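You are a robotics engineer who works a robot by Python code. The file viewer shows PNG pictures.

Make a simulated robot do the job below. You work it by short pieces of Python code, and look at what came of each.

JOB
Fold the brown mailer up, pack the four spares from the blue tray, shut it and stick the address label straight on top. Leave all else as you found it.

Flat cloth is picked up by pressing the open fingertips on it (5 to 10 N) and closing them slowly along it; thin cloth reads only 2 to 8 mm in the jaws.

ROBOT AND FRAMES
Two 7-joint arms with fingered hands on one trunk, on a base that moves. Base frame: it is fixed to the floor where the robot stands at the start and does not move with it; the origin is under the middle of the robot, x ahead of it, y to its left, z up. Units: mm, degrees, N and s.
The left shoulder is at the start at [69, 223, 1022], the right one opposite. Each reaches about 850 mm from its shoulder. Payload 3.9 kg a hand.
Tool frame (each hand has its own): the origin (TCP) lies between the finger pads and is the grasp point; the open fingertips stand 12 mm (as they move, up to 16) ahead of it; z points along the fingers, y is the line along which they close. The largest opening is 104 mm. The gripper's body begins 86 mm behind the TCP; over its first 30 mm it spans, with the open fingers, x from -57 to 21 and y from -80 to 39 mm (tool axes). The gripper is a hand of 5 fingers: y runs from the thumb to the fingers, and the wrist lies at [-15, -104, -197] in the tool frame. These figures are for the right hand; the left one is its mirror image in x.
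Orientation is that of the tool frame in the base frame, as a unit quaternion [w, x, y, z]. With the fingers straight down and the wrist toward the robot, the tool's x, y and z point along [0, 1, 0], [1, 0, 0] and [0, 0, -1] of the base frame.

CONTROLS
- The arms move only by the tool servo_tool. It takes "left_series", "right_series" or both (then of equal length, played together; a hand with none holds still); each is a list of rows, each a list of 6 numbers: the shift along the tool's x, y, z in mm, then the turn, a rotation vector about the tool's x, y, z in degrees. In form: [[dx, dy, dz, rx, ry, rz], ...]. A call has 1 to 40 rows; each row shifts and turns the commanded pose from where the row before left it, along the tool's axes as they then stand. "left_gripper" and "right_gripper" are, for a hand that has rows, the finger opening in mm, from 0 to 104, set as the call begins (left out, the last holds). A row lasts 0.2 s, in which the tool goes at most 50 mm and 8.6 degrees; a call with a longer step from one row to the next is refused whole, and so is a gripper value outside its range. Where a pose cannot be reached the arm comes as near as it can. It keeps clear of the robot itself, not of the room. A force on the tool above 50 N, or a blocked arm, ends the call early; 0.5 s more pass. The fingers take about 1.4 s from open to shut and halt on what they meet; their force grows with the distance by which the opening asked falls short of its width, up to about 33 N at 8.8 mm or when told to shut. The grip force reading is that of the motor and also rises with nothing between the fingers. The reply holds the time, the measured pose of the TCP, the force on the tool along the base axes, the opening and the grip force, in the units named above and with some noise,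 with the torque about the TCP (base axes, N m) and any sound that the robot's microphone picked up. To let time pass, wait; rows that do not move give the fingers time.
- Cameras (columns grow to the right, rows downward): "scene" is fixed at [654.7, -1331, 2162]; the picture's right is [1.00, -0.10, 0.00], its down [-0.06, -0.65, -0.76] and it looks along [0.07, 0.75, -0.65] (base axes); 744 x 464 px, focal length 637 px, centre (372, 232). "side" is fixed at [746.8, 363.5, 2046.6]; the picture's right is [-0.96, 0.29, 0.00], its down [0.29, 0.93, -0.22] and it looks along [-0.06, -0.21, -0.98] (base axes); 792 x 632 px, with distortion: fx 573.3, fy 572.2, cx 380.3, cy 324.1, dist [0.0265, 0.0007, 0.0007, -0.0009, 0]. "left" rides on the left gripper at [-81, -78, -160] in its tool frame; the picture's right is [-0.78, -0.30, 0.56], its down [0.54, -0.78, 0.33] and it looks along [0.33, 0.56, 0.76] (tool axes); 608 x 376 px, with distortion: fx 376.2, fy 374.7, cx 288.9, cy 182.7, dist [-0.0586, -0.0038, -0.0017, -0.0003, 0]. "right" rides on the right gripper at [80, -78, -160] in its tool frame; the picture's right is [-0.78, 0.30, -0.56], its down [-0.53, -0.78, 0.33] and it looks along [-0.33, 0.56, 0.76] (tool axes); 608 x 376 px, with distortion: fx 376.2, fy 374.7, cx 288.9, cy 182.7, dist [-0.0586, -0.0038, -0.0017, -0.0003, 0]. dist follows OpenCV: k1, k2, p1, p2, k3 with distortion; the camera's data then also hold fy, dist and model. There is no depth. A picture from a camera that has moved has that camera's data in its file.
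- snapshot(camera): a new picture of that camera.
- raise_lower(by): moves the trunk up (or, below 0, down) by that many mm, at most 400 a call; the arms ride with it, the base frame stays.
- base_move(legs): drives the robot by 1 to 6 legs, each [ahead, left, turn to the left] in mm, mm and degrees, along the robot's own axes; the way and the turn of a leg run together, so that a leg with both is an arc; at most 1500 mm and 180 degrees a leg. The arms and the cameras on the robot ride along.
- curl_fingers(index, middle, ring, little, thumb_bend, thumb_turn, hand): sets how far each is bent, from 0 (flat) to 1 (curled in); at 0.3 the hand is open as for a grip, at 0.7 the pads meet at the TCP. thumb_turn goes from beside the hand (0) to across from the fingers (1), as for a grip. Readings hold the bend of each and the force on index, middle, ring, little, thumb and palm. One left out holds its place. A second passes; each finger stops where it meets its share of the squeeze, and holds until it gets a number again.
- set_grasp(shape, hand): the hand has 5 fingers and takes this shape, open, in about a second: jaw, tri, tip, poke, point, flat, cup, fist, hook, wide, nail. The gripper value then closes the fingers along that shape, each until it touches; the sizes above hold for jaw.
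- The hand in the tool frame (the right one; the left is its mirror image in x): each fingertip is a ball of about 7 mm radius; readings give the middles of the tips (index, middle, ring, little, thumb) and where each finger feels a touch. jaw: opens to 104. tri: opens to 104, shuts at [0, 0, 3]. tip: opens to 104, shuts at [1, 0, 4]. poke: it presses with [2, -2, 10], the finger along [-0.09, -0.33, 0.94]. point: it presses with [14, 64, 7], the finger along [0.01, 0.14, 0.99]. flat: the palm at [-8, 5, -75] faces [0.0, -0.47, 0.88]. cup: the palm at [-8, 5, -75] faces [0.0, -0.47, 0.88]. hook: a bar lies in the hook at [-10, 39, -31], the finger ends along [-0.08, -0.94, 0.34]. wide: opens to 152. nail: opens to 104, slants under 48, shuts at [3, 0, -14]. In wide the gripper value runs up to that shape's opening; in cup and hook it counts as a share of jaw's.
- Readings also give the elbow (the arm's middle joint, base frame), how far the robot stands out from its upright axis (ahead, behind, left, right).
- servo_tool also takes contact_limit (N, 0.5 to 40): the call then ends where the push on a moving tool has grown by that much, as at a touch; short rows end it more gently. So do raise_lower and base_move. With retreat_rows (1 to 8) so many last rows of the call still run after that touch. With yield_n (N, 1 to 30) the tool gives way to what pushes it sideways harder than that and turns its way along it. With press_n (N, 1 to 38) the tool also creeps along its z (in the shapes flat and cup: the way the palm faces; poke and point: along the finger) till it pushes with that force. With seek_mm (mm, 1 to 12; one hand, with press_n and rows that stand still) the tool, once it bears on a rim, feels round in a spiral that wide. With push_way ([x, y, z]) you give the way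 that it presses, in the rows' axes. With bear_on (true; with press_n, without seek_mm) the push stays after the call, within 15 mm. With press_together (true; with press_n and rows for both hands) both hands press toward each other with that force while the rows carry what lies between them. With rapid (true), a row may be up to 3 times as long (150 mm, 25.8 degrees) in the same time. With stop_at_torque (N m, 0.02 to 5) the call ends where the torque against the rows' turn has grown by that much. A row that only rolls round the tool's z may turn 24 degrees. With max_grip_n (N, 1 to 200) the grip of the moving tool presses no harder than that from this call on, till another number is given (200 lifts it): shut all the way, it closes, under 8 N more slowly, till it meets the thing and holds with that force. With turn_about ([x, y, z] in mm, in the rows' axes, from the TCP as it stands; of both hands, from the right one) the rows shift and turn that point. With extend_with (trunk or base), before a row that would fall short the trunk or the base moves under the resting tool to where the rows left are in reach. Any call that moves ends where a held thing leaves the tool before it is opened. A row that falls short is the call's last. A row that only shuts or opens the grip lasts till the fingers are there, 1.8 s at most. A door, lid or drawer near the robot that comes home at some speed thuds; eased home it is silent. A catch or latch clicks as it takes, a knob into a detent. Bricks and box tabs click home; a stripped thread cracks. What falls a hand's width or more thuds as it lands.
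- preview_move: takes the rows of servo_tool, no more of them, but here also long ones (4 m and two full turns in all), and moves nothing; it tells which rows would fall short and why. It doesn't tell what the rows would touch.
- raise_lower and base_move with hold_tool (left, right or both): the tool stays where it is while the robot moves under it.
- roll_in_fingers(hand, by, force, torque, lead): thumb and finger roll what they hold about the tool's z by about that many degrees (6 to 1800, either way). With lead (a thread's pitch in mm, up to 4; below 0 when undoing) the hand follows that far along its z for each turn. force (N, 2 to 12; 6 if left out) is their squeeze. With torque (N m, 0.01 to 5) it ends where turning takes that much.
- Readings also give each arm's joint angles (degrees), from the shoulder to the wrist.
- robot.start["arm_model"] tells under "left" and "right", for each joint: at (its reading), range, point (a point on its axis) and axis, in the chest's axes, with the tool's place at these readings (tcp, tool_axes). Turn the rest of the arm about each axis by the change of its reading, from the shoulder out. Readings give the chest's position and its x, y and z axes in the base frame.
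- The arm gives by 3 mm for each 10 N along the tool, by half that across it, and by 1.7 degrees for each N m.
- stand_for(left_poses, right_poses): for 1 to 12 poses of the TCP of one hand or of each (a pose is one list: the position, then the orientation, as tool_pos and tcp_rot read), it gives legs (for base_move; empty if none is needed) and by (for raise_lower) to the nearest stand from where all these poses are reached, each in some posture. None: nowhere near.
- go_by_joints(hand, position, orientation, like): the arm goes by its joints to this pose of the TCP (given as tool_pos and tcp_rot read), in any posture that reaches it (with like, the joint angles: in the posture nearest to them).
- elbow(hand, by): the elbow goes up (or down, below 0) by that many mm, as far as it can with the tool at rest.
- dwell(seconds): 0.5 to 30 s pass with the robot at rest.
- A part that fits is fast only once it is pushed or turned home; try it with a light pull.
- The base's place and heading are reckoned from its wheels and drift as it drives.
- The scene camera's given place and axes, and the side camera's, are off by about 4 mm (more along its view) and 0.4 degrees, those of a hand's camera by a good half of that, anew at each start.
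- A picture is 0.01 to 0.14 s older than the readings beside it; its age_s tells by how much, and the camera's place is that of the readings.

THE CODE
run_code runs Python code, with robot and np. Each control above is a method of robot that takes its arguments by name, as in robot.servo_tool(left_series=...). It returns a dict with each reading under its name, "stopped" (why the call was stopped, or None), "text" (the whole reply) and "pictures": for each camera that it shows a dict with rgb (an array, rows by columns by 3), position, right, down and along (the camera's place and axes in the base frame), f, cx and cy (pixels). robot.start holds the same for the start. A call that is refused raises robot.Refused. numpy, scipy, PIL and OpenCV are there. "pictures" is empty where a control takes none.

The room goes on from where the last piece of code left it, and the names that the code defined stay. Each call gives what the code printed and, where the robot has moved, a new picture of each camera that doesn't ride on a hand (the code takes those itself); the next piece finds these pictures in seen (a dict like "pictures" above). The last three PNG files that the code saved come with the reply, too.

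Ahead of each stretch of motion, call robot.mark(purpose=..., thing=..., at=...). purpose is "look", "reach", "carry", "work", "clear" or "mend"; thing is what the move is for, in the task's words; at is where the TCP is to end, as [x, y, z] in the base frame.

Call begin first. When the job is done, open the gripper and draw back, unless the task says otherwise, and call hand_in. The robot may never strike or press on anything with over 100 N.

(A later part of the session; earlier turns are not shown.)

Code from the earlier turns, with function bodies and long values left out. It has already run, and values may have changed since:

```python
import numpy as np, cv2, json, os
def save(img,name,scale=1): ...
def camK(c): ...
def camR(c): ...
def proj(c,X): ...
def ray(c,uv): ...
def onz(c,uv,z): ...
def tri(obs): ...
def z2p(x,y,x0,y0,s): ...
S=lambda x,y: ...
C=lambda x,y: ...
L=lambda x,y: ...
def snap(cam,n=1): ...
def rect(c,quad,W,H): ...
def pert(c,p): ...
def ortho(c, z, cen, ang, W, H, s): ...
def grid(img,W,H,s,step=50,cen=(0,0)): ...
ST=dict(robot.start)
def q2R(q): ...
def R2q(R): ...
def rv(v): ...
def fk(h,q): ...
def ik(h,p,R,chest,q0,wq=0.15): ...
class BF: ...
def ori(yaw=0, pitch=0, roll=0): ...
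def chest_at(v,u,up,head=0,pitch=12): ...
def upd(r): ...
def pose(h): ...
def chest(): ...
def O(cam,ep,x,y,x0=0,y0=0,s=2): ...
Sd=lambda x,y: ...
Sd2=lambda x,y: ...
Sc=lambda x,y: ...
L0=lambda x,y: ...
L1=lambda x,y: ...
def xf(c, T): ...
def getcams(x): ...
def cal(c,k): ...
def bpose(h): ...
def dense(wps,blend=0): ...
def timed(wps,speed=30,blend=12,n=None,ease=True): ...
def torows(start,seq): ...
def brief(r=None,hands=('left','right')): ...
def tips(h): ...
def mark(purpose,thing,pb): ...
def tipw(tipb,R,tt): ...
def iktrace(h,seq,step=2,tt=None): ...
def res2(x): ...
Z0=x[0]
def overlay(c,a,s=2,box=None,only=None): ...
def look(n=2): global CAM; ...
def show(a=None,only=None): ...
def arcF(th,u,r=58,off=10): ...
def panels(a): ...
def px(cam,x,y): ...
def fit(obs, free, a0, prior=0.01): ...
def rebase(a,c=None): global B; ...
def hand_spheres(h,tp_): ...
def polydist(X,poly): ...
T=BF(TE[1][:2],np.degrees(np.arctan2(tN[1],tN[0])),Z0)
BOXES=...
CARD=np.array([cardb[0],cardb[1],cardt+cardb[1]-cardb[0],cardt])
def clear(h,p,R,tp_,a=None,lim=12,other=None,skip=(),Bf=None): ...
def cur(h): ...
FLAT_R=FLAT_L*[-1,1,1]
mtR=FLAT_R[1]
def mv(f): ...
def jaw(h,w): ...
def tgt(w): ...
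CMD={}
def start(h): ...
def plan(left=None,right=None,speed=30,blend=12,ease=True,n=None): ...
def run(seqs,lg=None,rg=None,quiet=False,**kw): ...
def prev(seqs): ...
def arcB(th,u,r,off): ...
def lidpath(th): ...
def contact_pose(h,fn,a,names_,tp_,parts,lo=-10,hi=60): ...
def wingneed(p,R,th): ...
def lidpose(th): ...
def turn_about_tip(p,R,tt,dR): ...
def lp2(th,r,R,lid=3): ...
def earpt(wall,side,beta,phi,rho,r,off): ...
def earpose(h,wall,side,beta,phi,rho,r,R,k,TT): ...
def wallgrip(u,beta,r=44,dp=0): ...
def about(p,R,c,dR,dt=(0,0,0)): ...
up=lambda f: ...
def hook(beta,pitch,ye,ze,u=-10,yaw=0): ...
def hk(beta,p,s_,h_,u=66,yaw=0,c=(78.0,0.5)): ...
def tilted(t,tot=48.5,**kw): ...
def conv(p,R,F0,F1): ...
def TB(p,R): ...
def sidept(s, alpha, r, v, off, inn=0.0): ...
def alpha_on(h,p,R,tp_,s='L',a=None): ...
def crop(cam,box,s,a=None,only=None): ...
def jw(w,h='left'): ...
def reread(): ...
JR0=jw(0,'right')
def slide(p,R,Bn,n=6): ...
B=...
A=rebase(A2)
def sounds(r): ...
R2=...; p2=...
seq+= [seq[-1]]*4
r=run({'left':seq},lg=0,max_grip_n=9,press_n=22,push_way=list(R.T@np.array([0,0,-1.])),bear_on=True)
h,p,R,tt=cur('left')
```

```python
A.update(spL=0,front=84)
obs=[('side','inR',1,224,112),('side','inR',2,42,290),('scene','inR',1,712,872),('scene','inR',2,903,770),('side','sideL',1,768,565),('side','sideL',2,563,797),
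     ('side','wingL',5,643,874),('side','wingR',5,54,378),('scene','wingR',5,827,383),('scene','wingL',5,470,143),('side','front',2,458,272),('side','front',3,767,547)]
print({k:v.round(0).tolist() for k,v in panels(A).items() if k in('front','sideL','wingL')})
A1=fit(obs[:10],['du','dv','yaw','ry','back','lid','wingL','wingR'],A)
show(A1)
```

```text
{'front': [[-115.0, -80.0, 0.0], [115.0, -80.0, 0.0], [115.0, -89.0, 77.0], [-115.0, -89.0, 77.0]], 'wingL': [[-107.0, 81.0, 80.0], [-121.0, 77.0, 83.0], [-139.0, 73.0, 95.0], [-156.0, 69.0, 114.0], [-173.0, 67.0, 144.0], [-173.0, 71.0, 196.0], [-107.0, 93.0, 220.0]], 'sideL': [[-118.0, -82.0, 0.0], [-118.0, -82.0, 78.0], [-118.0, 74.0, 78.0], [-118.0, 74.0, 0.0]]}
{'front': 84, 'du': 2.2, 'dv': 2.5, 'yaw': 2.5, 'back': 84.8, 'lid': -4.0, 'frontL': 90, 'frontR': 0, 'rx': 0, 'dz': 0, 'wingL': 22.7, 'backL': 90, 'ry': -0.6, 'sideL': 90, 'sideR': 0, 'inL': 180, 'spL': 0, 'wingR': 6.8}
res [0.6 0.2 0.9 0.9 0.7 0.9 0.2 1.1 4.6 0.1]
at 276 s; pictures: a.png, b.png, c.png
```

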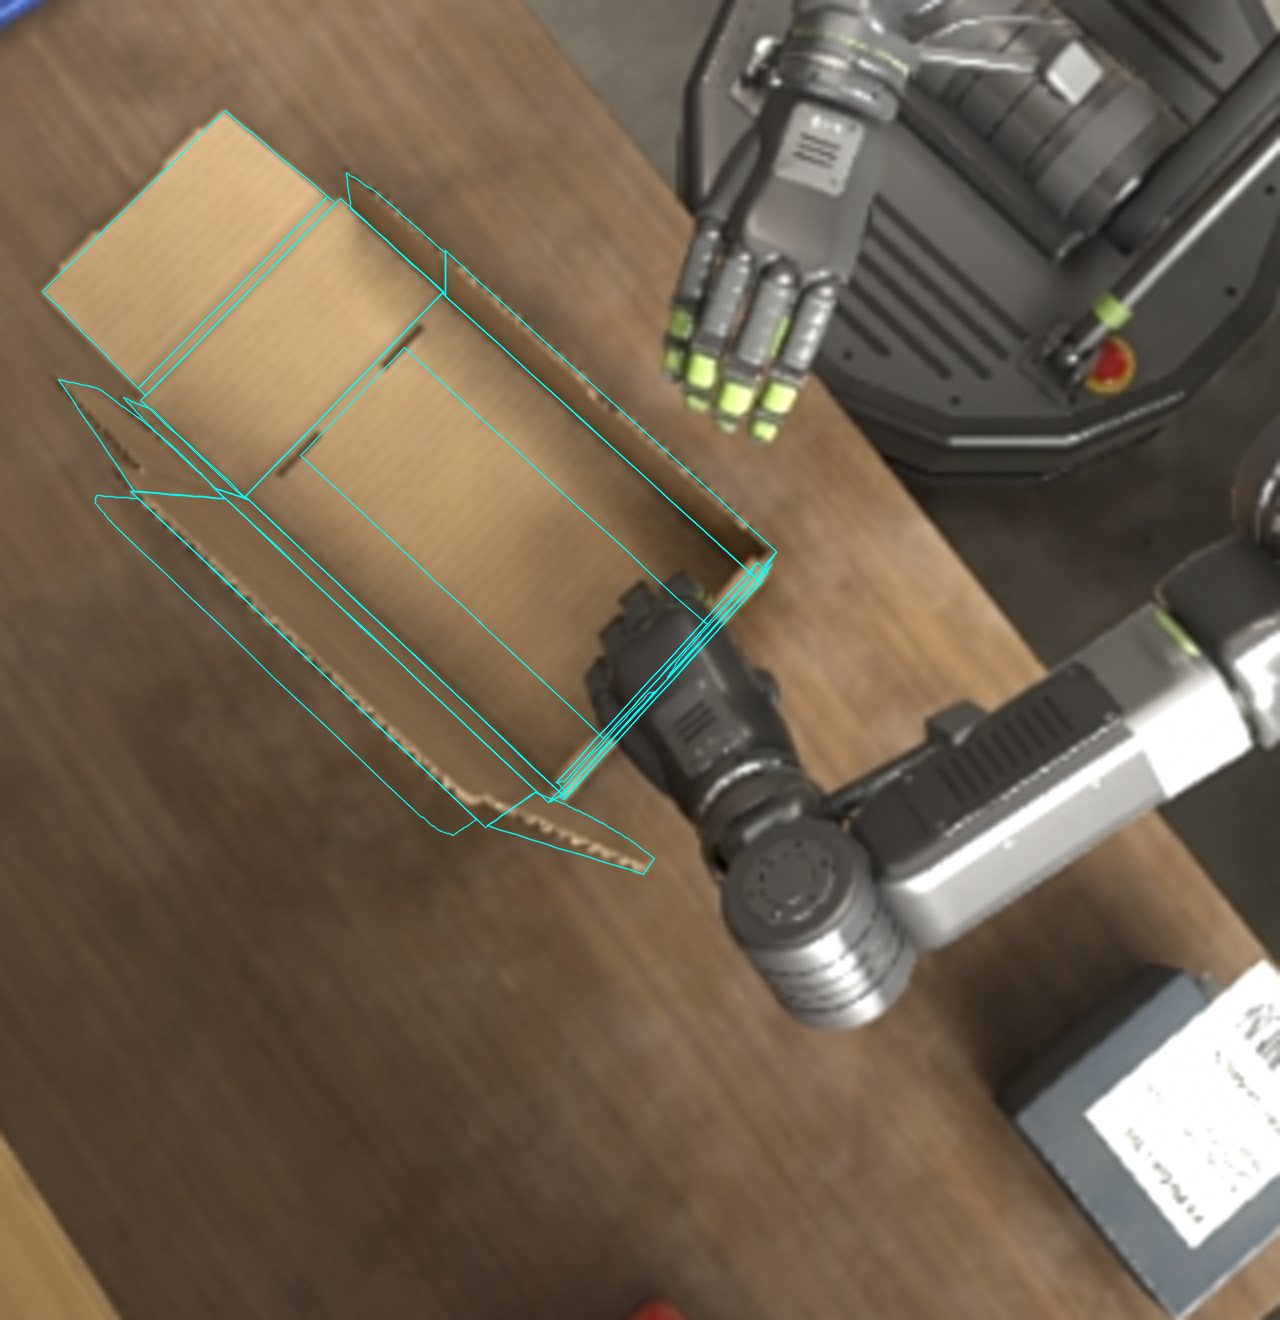

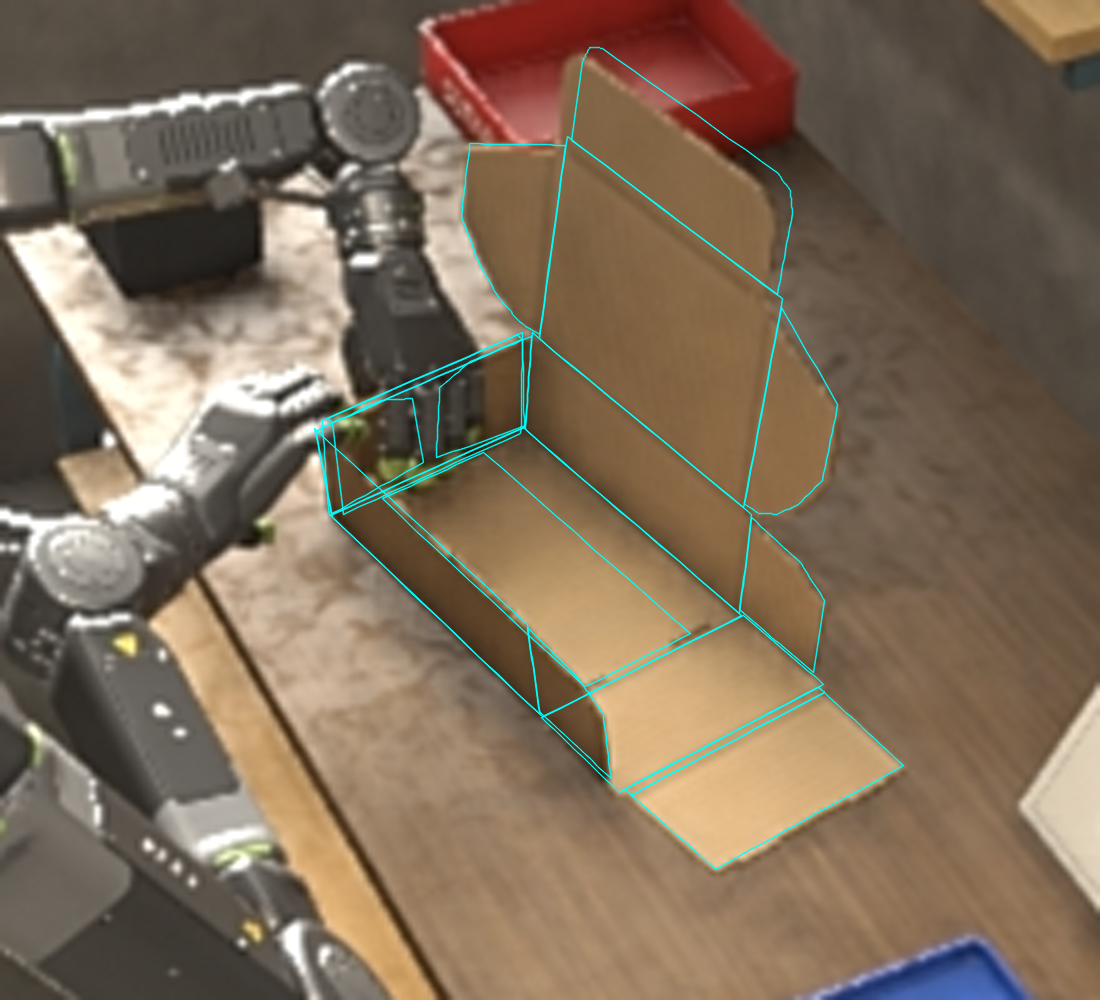

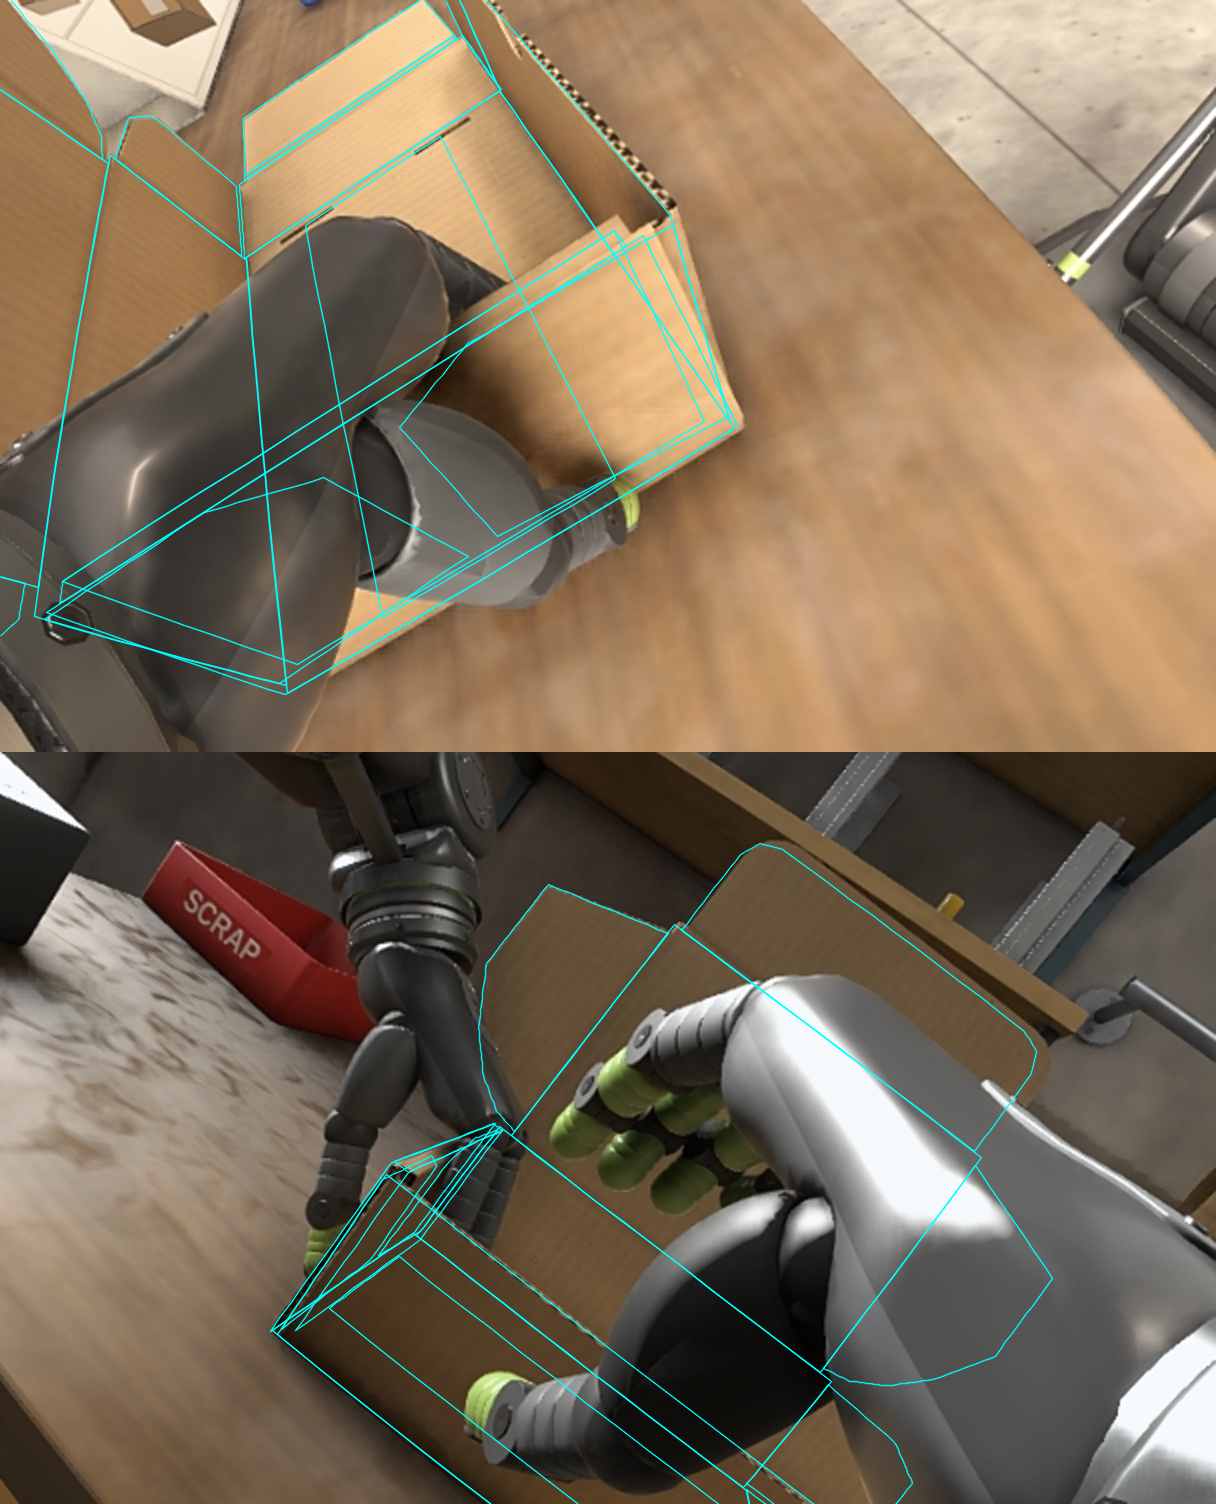

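```python
A1.update(back=84.5,lid=0.5,wingL=17,wingR=0,front=85)
A=rebase(A1)
print(FLAT_R, mtR, JR0)
print('box in T',T.l(B.w([0,0,0])).round(), B.ang-T.ang)
print('robot',ST['robot x, y, heading'],B.l([*ST['robot x, y, heading'][:2],Z0]).round())
print(BOXES,CARD)
print(cur('right'))
```

```text
frame [766.8 192.2 823.7] 30.9
[[ 12.2  96.1 -25.4]
 [-11.2 106.1 -19.6]
 [-32.   96.5 -24.2]
 [-55.8  74.2 -36.2]
 [ 41.3  55.7 -47.1]] [-11.2 106.1 -19.6] [[  6.   7.   4.]
 [-11.   7.   4.]
 [-27.   8.   0.]
 [-42.  10. -12.]
 [  0.  -8.   3.]]
box in T [540. 190.   0.] 10.799999999999997
robot [304.3, -87.0, 28.3] [   2. -540.    0.]
{'table': ([0, 0, -40], [1311, 580, -3]), 'disp': ([np.float64(42.7732381074636), np.float64(14.511828939342672), -3], [np.float64(164.82661122747425), np.float64(157.43947529697354), 74]), 'tray': ([np.float64(937.0275679492748), np.float64(52.066533450573736), -3], [np.float64(1237.3538966299425), np.float64(276.1814717457423), 24]), 'shelf': ([-100, 468, 345], [1000, 700, 390]), 'scrap': ([-10, 370, -3], [200, 600, 65])} [[ 858.7  359.3   -3. ]
 [1280.4  352.    -3. ]
 [1280.2  499.9  260.6]
 [ 858.5  507.2  260.6]]
('right', array([ -57.1, -140.5,  107.1]), array([[-0.9, -0.3, -0.3],
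       [-0.4,  0.7,  0.7],
       [-0. ,  0.7, -0.7]]), array([[  6. ,  36.9,   4.5],
       [-11.7,  36.5,   4. ],
       [-28.3,  36.5,  -0.1],
       [-41.9,  39.2, -12.2],
       [ -0.5, -38.6,   2.7]]))
at 276 s; pictures: none, as the robot has not moved
```

```python
def chk(h,wps,tt,As=None,lim=6,other=None,skip=(),q=None,show_=True):
    q=np.array(ST[h+'_joint angles'],float) if q is None else q
    for i,(p,R) in enumerate(wps):
        q,ep,er,pts=ik(h,B.w(p),B.R@R,chest(),q)
        a=As[i] if isinstance(As,list) else As
        t=tt[i] if isinstance(tt,list) else tt
        if show_: print(i,p.round().astype(int),'q',q.round().astype(int),'err %.0f %.0f'%(ep,er),'elb',B.l(pts[3]).round().astype(int),clear(h,p,R,t,a,lim=lim,other=other,skip=skip))
    return q
fe=[];fa=[]
for phi,yaw,k,rho,r_ in [(0,50,1,46,34),(30,56,1,46,34),(60,64,1,56,34),(90,80,0,44,34),(120,95,0,52,34),(140,101,0,55,34),(155,106,0,55,34)]:
    (p,R),off=earpose('right','front','R',85,phi,rho,r_,ori(yaw,10),k,FLAT_R); fe.append((p,R)); fa.append({**A,'frontR':phi}); print(phi,off,(FLAT_R@R.T+p).round().astype(int).tolist())
q=chk('right',fe,FLAT_R,fa,other=cur('left'))
be=[];ba=[]
for phi,yaw,k,rho,r_ in [(0,90,0,56,28),(30,90,0,58,28),(60,88,0,60,28),(85,84,0,62,28),(110,78,1,48,28),(135,72,1,50,28),(155,68,1,54,28)]:
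    (p,R),off=earpose('right','back','R',84.5,phi,rho,r_,ori(yaw,10),k,FLAT_R); be.append((p,R)); ba.append({**A,'frontR':84,'backR':phi}); print(phi,off,(FLAT_R@R.T+p).round().astype(int).tolist())
q=chk('right',be,FLAT_R,ba,other=cur('left'),q=q)
```

```text
0 18.0 [[154, -122, 36], [161, -97, 32], [182, -88, 35], [216, -85, 43], [169, -173, 51]]
30 8.5 [[155, -89, 39], [159, -64, 35], [179, -52, 38], [212, -46, 46], [175, -138, 54]]
60 8.5 [[150, -61, 42], [150, -35, 38], [169, -21, 41], [201, -10, 49], [176, -106, 56]]
90 15.0 [[130, -36, 38], [123, -11, 34], [137, 8, 37], [165, 27, 45], [168, -72, 52]]
120 8.5 [[96, -30, 38], [84, -8, 34], [92, 14, 37], [114, 39, 45], [142, -56, 53]]
140 8.5 [[78, -38, 38], [63, -17, 34], [69, 6, 36], [88, 33, 44], [127, -58, 52]]
155 8.5 [[69, -49, 37], [52, -29, 33], [56, -6, 35], [73, 23, 43], [119, -65, 51]]
0 [ 231 -171   -5] q [ 37  68 -67 113  73 -26 -15] err 0 0 elb [ 528 -467  274] {'ring_tip/frontR': 0}
1 [ 237 -130   -2] q [ 36  61 -58 102  90 -36 -38] err 0 0 elb [ 510 -446  247] {'ring_tip/frontR': 0, 'middle_tip/frontR': 0}
2 [236 -90   0] q [ 38  52 -50  89  96 -50 -54] err 0 0 elb [ 480 -414  217] {'middle_tip/frontR': 0}
3 [221 -39  -4] q [ 48  37 -49  65 100 -69 -76] err 0 0 elb [ 418 -344  206] {'middle_tip/frontR': 0}
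4 [185 -10  -4] q [ 59  22 -53  40 101 -82 -94] err 0 0 elb [ 348 -280  229] {'index_tip/frontR': 0, 'middle_tip/frontR': 1}
5 [165  -9  -4] q [  62   17  -55   31  101  -85 -100] err 0 0 elb [ 318 -262  240] {'index_tip/frontR': 0}
6 [152 -12  -5] q [  64   13  -56   26  101  -88 -106] err 0 0 elb [ 296 -253  248] {'index_tip/frontR': 0}
0 10.5 [[171, 90, 27], [160, 113, 23], [170, 134, 26], [194, 158, 34], [215, 61, 41]]
30 8.5 [[169, 58, 30], [159, 81, 26], [169, 102, 29], [193, 126, 37], [213, 29, 44]]
60 8.5 [[152, 32, 32], [142, 55, 28], [153, 76, 31], [178, 99, 39], [195, 1, 47]]
85 14.5 [[135, 19, 34], [126, 43, 30], [139, 63, 33], [165, 84, 41], [175, -15, 48]]
110 8.5 [[112, 6, 36], [107, 31, 32], [121, 50, 35], [149, 68, 43], [149, -31, 51]]
135 8.5 [[89, 12, 36], [86, 38, 32], [102, 55, 35], [132, 70, 43], [121, -29, 50]]
155 15.0 [[74, 17, 35], [72, 43, 31], [90, 58, 34], [121, 71, 42], [103, -26, 50]]
0 [261 102 -15] q [  70   14  -48    7   97  -73 -111] err 33 14 elb [ 303 -242  278] {'index/backR': 0, 'index_tip/backR': 0}
1 [260  70 -12] q [  69   14  -46    7   95  -78 -111] err 21 9 elb [ 307 -244  277] {'index_tip/backR': 0}
2 [243  41  -9] q [  68   14  -41    7   91  -82 -109] err 7 3 elb [ 305 -244  273] {'index_tip/backR': 0, 'middle_tip/backR': 3}
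3 [226  22  -8] q [ 60  20 -42  29  94 -80 -95] err 0 0 elb [ 338 -272  235] {'middle_tip/backR': 0, 'index_tip/backR': 6}
4 [203  -1  -5] q [ 51  28 -44  53  94 -72 -77] err 0 0 elb [ 377 -314  203] {'middle_tip/backR': 0, 'index/frontR': 3, 'index_tip/frontR': 3}
5 [178  -4  -6] q [ 48  29 -45  62  90 -65 -66] err 0 0 elb [ 383 -326  192] {'thumb_tip/frontR': -8, 'ring_tip/backR': 0, 'middle_tip/backR': 0, 'index/frontR': 1}
6 [162  -5  -6] q [ 46  29 -45  67  87 -60 -59] err 0 0 elb [ 384 -332  186] {'thumb_tip/frontR': -7, 'index/frontR': -3, 'thumb/frontR': -2, 'ring_tip/backR': 0, 'little_tip/back': 2, 'little_tip/backR': 2}
at 276 s; pictures: none, as the robot has not moved
```

```python
Bs=B
def withB(tu,tv,ang):
    return BF(T.w([tu,tv,0])[:2],T.ang+ang,Z0)
hl,pl,Rl,ttl=cur('left'); print(pl.round(1))
mir=np.diag([-1,1,1.])
def mirpose(p,R): return mir@p, mir@R@mir
raise_=[(6,132,-56,39,22),(16,132,-50,42,22),(30,133,-44,52,22),(44,135,-28,65,22),(58,138,-2,77,23),(72,140,18,84,24)]
rs=[(tipw(sidept('R',a_,r_,v_,9),ori(y_,p_),mtR),ori(y_,p_)) for a_,r_,v_,y_,p_ in raise_]
fin=mirpose(pl,Rl)
for cand in [(520,97,-12),(560,97,-12),(560,112,-16),(600,105,-14)]:
    B=withB(*cand); print('=====',cand,'robot in box',B.l([304.3,-87,Z0]).round())
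    chk('left',[(pl,Rl)],ttl,None,lim=40)
    q=chk('right',[fe[0],fe[3],fe[-1],be[0],be[-1],rs[0],rs[2],rs[5],fin],FLAT_R,None,lim=15,skip=('table',))
B=Bs
```

```text
[-124.1  -33.7   12.7]
===== (520, 97, -12) robot in box [ 212. -402.    0.]
0 [-124  -34   13] q [  65   23  -69   39  108 -101 -100] err 0 0 elb [-197 -249  255] {'ring_tip/table': 4, 'middle_tip/table': 4, 'thumb_tip/table': 5, 'index_tip/table': 9, 'little_tip/table': 13, 'ring/table': 20}
0 [ 231 -171   -5] q [ 12  54 -77 144 -18 -65  61] err 0 0 elb [ 643 -187  179] {}
1 [221 -39  -4] q [ 40  62 -74 121  55 -30   0] err 0 0 elb [ 643 -115  252] {}
2 [152 -12  -5] q [ 43  43 -63  99  90 -51 -50] err 0 0 elb [556 -81 200] {}
3 [261 102 -15] q [ 35  50 -47  86  98 -53 -60] err 0 0 elb [ 599 -106  207] {}
4 [162  -5  -6] q [ 14  35 -36 116  40 -56  -4] err 0 0 elb [ 560 -180  119] {}
Traceback (most recent call last):
  File "code154", line 13, in <module>
    q=chk('right',[fe[0],fe[3],fe[-1],be[0],be[-1],rs[0],rs[2],rs[5],fin],FLAT_R,None,lim=15,skip=('table',))
  File "code153", line 4, in chk
    q,ep,er,pts=ik(h,B.w(p),B.R@R,chest(),q)
                     ~~~^^^
  File "code7", line 29, in w
    def w(s,p): return np.array(p,float)@s.R.T+s.o
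                       ~~~~~~~~^^^^^^^^^
ValueError: setting an array element with a sequence. The requested array has an inhomogeneous shape after 2 dimensions. The detected shape was (2, 3) + inhomogeneous part.
at 276 s; pictures: none, as the robot has not moved
```

```python
B=Bs
rs=[tipw(sidept('R',a_,r_,v_,9),ori(y_,p_),mtR) for a_,r_,v_,y_,p_ in raise_]
try:
  for cand in [(520,97,-12),(470,97,-12),(480,112,-16),(500,140,-4)]:
    B=withB(*cand); print('=====',cand,'robot in box',B.l([304.3,-87,Z0]).round())
    chk('left',[(pl,Rl)],ttl,None,lim=40,skip=('table',))
    q=chk('right',[fe[0],fe[3],fe[-1],be[0],be[-1],rs[0],rs[2],rs[5],fin],FLAT_R,None,lim=15)
finally: B=Bs
```

```text
===== (520, 97, -12) robot in box [ 212. -402.    0.]
0 [-124  -34   13] q [  65   23  -69   39  108 -101 -100] err 0 0 elb [-197 -249  255] {}
0 [ 231 -171   -5] q [ 12  54 -77 144 -18 -65  61] err 0 0 elb [ 643 -187  179] {}
1 [221 -39  -4] q [ 40  62 -74 121  55 -30   0] err 0 0 elb [ 643 -115  252] {}
2 [152 -12  -5] q [ 43  43 -63  99  90 -51 -50] err 0 0 elb [556 -81 200] {}
3 [261 102 -15] q [ 35  50 -47  86  98 -53 -60] err 0 0 elb [ 599 -106  207] {}
4 [162  -5  -6] q [ 14  35 -36 116  40 -56  -4] err 0 0 elb [ 560 -180  119] {}
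5 [ 298 -134  -53] q [-48  20  -7 131   7 -20   0] err 0 0 elb [ 601 -486  165] {'ring_tip/table': 5, 'middle_tip/table': 5}
6 [ 302 -109    1] q [-43  45  -7 138  16 -24  11] err 0 0 elb [ 689 -374  201] {}
7 [257  -2  69] q [ -1  46  -7 118  88 -56 -47] err 0 0 elb [ 636 -224  153] {}
8 [124 -34  13] q [ 33  30 -43  97  79 -70 -34] err 0 0 elb [ 506 -110  143] {}
===== (470, 97, -12) robot in box [ 261. -392.    0.]
0 [-124  -34   13] q [  67   22  -68   28  106 -106 -109] err 0 0 elb [-148 -234  264] {}
0 [ 231 -171   -5] q [ 12  41 -75 140 -17 -73  55] err 0 0 elb [ 640 -186  129] {}
1 [221 -39  -4] q [ 39  53 -71 120  46 -37   7] err 0 0 elb [655 -93 217] {}
2 [152 -12  -5] q [ 44  35 -64  97  83 -52 -44] err 0 0 elb [564 -63 185] {}
3 [261 102 -15] q [ 38  45 -50  87  91 -52 -53] err 0 0 elb [622 -84 196] {}
4 [162  -5  -6] q [ 19  29 -42 113  33 -58   2] err 0 0 elb [ 569 -156  109] {}
5 [ 298 -134  -53] q [-29  41 -40 131 -43 -40  62] err 0 0 elb [ 702 -341  153] {'ring_tip/table': 5, 'middle_tip/table': 5}
6 [ 302 -109    1] q [-12  61 -48 139 -26 -38  62] err 0 0 elb [ 740 -235  210] {}
7 [257  -2  69] q [ 12  53 -28 120  82 -42 -35] err 0 0 elb [ 689 -166  183] {}
8 [124 -34  13] q [ 40  27 -54  94  79 -63 -29] err 0 0 elb [525 -76 157] {}
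===== (480, 112, -16) robot in box [ 282. -390.    0.]
0 [-124  -34   13] q [  71   10  -58    8   90 -109 -121] err 5 2 elb [ -88 -213  283] {}
0 [ 231 -171   -5] q [  9  38 -73 139 -20 -76  55] err 0 0 elb [ 635 -177  114] {}
1 [221 -39  -4] q [ 36  53 -69 121  40 -39  14] err 0 0 elb [658 -72 211] {}
2 [152 -12  -5] q [ 42  36 -62  98  80 -50 -39] err 0 0 elb [570 -45 183] {}
3 [261 102 -15] q [ 35  48 -49  91  89 -49 -48] err 0 0 elb [637 -66 199] {}
4 [162  -5  -6] q [ 18  29 -42 114  29 -58   6] err 0 0 elb [ 575 -139  106] {}
5 [ 298 -134  -53] q [-23  43 -50 130 -49 -49  71] err 0 0 elb [ 714 -283  148] {'middle_tip/table': 6, 'ring_tip/table': 7}
6 [ 302 -109    1] q [ -9  60 -54 139 -31 -45  67] err 0 0 elb [ 743 -195  204] {}
7 [257  -2  69] q [ 18  62 -41 122  78 -30 -25] err 0 0 elb [ 715 -116  226] {}
8 [124 -34  13] q [ 43  30 -59  95  80 -58 -25] err 0 0 elb [537 -46 171] {}
===== (500, 140, -4) robot in box [ 177. -469.    0.]
0 [-124  -34   13] q [  66   18  -62   25  103 -102 -102] err 0 0 elb [-187 -245  261] {}
0 [ 231 -171   -5] q [ 29  60 -78 136   2 -49  55] err 0 0 elb [ 643 -268  225] {}
1 [221 -39  -4] q [ 36  50 -56 103  81 -44 -35] err 0 0 elb [ 600 -229  205] {}
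2 [152 -12  -5] q [ 47  31 -56  78  95 -66 -67] err 0 0 elb [ 497 -170  189] {}
3 [261 102 -15] q [ 49  32 -46  56  98 -69 -77] err 0 0 elb [ 507 -163  204] {}
4 [162  -5  -6] q [ 28  32 -40  99  56 -54 -20] err 0 0 elb [ 523 -239  136] {}
5 [ 298 -134  -53] q [-31  28  -6 124  32 -29 -14] err 0 0 elb [ 573 -515  125] {'middle_tip/table': 0, 'ring_tip/table': 1, 'index_tip/table': 2, 'little_tip/table': 4, 'index/table': 7, 'middle/table': 8}
6 [ 302 -109    1] q [-21  51 -11 126  50 -28 -12] err 0 0 elb [ 655 -419  181] {}
7 [257  -2  69] q [ 21  40 -18  97  94 -66 -58] err 0 0 elb [ 576 -267  151] {}
8 [124 -34  13] q [ 46  24 -50  76  89 -74 -49] err 0 0 elb [ 463 -170  174] {}
at 276 s; pictures: none, as the robot has not moved
```

```python
def earlist(wall,beta,L):
    out=[];aa=[]
    for phi,yaw,k,rho,r_ in L:
        (p,R),off=earpose('right',wall,'R',beta,phi,rho,r_,ori(yaw,10),k,FLAT_R); out.append((p,R)); aa.append({**A,wall+'R':phi})
    return out,aa
fe,fa=earlist('front',85,[(0,58,1,46,34),(30,60,1,46,34),(60,66,1,56,34),(90,80,0,44,34),(120,95,0,52,34),(140,101,0,55,34),(155,106,0,55,34)])
be,ba=earlist('back',84.5,[(0,86,0,56,28),(30,86,0,58,28),(60,86,0,60,28),(85,84,0,62,28),(110,80,1,48,28),(135,74,1,50,28),(155,70,1,54,28)])
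raise_=[(4,175,-5,76,10),(8,130,-5,76,10),(16,132,-5,76,14),(30,133,-3,77,19),(44,135,0,79,22),(58,138,6,81,23),(72,140,12,84,24)]
rs=[tipw(sidept('R',a_,r_,v_,9),ori(y_,p_),mtR) for a_,r_,v_,y_,p_ in raise_]
try:
  for cand in [(540,160,0),(560,155,0)]:
    B=withB(*cand); print('=====',cand,'robot in box',B.l([304.3,-87,Z0]).round())
    chk('left',[(pl,Rl),about(pl,Rl,[-119,0,-3],rv([0,-7,0]))],ttl,None,lim=40,skip=('table',))
    q=chk('right',[fe[0],fe[3],fe[-1],be[0],be[-1],rs[0],rs[1],rs[3],rs[6],fin],FLAT_R,None,lim=15)
finally: B=Bs
```

```text
===== (540, 160, 0) robot in box [ 104. -500.    0.]
0 [-124  -34   13] q [ 65  17 -60  31 103 -96 -93] err 0 0 elb [-238 -254  252] {}
1 [-126  -34   12] q [  66   14  -58   19  106 -100 -103] err 0 0 elb [-220 -244  257] {}
0 [ 241 -163   -6] q [ 45  72 -86 126  31 -22  29] err 0 0 elb [ 616 -334  298] {}
1 [221 -39  -4] q [ 39  51 -55  93  96 -49 -54] err 0 0 elb [ 546 -282  219] {}
2 [152 -12  -5] q [ 51  31 -57  67 102 -72 -79] err 0 0 elb [ 444 -212  205] {}
3 [262  97 -15] q [ 56  28 -46  37 100 -74 -89] err 0 0 elb [ 429 -192  225] {}
4 [164  -3  -6] q [ 35  37 -44  89  75 -53 -37] err 0 0 elb [ 487 -273  168] {}
5 [388 -40 -34] q [ 16  53 -20  80 101 -66 -77] err 0 0 elb [ 570 -355  191] {'middle_tip/table': -1, 'ring_tip/table': 2, 'index_tip/table': 3, 'thumb/tray': 6, 'little_tip/table': 10, 'middle/table': 10}
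6 [343 -40 -29] q [ 17  51 -22  85  96 -63 -70] err 0 0 elb [ 561 -349  183] {'middle_tip/table': 5, 'ring_tip/table': 8, 'index_tip/table': 9}
7 [326 -35   6] q [ 15  49 -16  85 103 -67 -74] err 0 0 elb [ 554 -353  173] {}
8 [257  -8  69] q [ 29  43 -22  84 104 -72 -69] err 0 0 elb [ 523 -300  176] {}
9 [124 -34  13] q [ 50  26 -52  67  97 -78 -61] err 0 0 elb [ 419 -208  196] {}
===== (560, 155, 0) robot in box [  84. -495.    0.]
0 [-124  -34   13] q [ 63  18 -61  38 104 -94 -89] err 0 0 elb [-264 -255  245] {}
1 [-126  -34   12] q [ 63  17 -61  30 110 -97 -96] err 0 0 elb [-256 -251  245] {}
0 [ 241 -163   -6] q [ 44  76 -87 126  33 -19  26] err 0 0 elb [ 605 -343  311] {}
1 [221 -39  -4] q [ 38  54 -54  93  99 -49 -57] err 0 0 elb [ 538 -287  224] {}
2 [152 -12  -5] q [ 50  34 -56  70 103 -73 -80] err 0 0 elb [ 440 -214  207] {}
3 [262  97 -15] q [ 55  31 -45  38 101 -75 -90] err 0 0 elb [ 422 -193  225] {}
4 [164  -3  -6] q [ 34  40 -43  91  77 -52 -39] err 0 0 elb [ 482 -277  172] {}
5 [388 -40 -34] q [ 14  54 -18  78 103 -68 -80] err 0 0 elb [ 556 -356  195] {'middle_tip/table': -1, 'thumb/tray': 1, 'ring_tip/table': 2, 'index_tip/table': 3, 'little/tray': 5, 'ring/tray': 9}
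6 [343 -40 -29] q [ 15  52 -20  85  98 -65 -72] err 0 0 elb [ 548 -352  187] {'middle_tip/table': 5, 'ring_tip/table': 8, 'index_tip/table': 9}
7 [326 -35   6] q [ 13  50 -13  85 104 -68 -76] err 0 0 elb [ 540 -355  176] {}
8 [257  -8  69] q [ 27  45 -20  84 106 -73 -71] err 0 0 elb [ 513 -303  179] {}
9 [124 -34  13] q [ 49  29 -51  70  97 -79 -61] err 0 0 elb [ 415 -210  195] {}
at 276 s; pictures: none, as the robot has not moved
```

```python
Bn=withB(552,152,0)
CMD.clear()
hl,pl,Rl,ttl=cur('left')
sl=slide(pl+[0,0,4],Rl,Bn,n=6)
pre=(fe[0][0]+[2,-14,0],fe[0][1])
mid=conv(np.array([130,-200,55.]),ori(42,22),Bn,B); end=conv(*pre,Bn,B)
S=plan(left=sl,right=[mid,end],speed=34,blend=14)
n=len(S['right']); print(n)
for i in range(0,n,2):
    f=min(1,(i+1)/n); F=BF(B.o[:2]*(1-f)+Bn.o[:2]*f,B.ang*(1-f)+Bn.ang*f,Z0)
    p,R=conv(*S['right'][i],B,F); print(i,clear('right',p,R,FLAT_R,A,lim=25,Bf=F))
prev(S)
```

```text
12
0 {}
2 {}
4 {}
6 {}
8 {}
10 {'ring_tip/frontR': 20, 'little_tip/frontR': 22}
every row is in reach
at 276 s; pictures: scene, side
```

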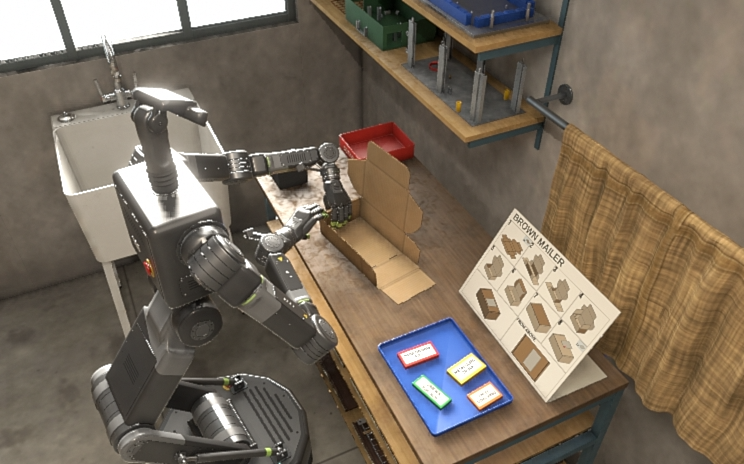

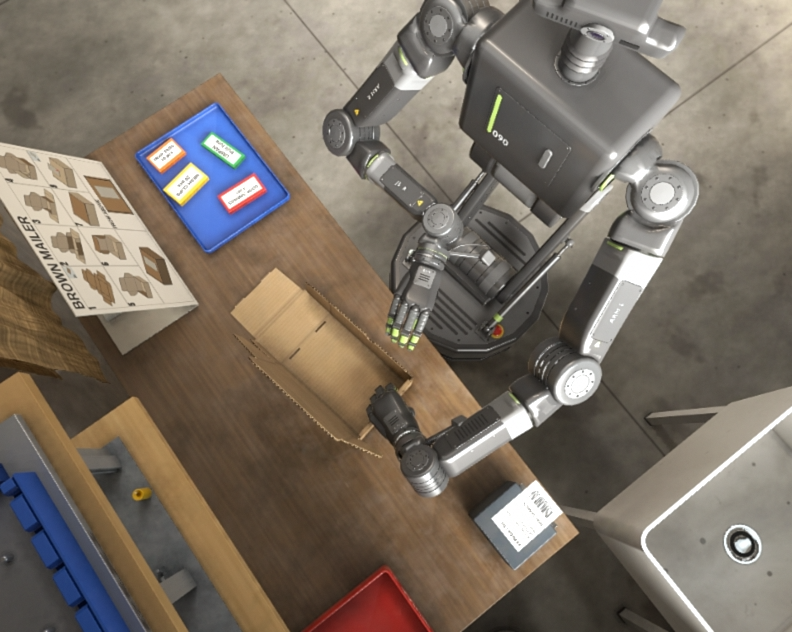

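```python
robot.mark(purpose='reach',thing='right front corner flap',at=[float(round(a)) for a in B.w(end[0])])
upd(robot.set_grasp(shape='flat',hand='right'))
S=plan(left=sl,right=[mid,end],speed=30,blend=14)
r=run(S,lg=0,max_grip_n=22)
print(sounds(r))
cw={h:CMD[h] for h in CMD}
B=Bn; brief()
look(2); show(A)
```

```text
left off aim by [ 0.5  4.3 -3.4]
right off aim by [-0.1  1.8 -2.3]
  # left_touch: [[-6.2, 14.9, 3.6], [9.5, 10.0, 1.9], [30.2, 7.4, 4.5], -, [-0.2, 3.2, 1.7]]
  # left joints allow a turn about the tool's z of: [10.0, -220.0]
  # right joints allow a turn about the tool's z of: [100.0, 0.0]
  # stops so far: 1, the hardest at 52 N
left p [-123.2  -45.1   13.3] F [-0.5  4.7 15. ] w 8.6 ff [11.9, 4.9, 6.8, 0.0, 18.1, 11.3] q [  60.   16.  -48.   36.   93. -100.  -87.]
right p [ 209.6 -257.6   -8. ] F [ 0.1  0.1 -0.1] w 96.0 ff [0.0, 0.0, 0.0, 0.0, 0.0, 0.0] q [ 46.  77. -91. 130.  22. -20.  36.]
[]
left p [-124.4  -29.3   13.3] F [-1.4  4.6 15. ] w 8.6 ff [11.9, 4.9, 6.8, 0.0, 18.1, 11.3] q [  60.   16.  -48.   36.   93. -100.  -87.]
right p [ 242.4 -175.7   -8. ] F [ 0.   0.1 -0.1] w 96.0 ff [0.0, 0.0, 0.0, 0.0, 0.0, 0.0] q [ 46.  77. -91. 130.  22. -20.  36.]
at 281 s; pictures: scene, side, a.png, b.png, c.png
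```

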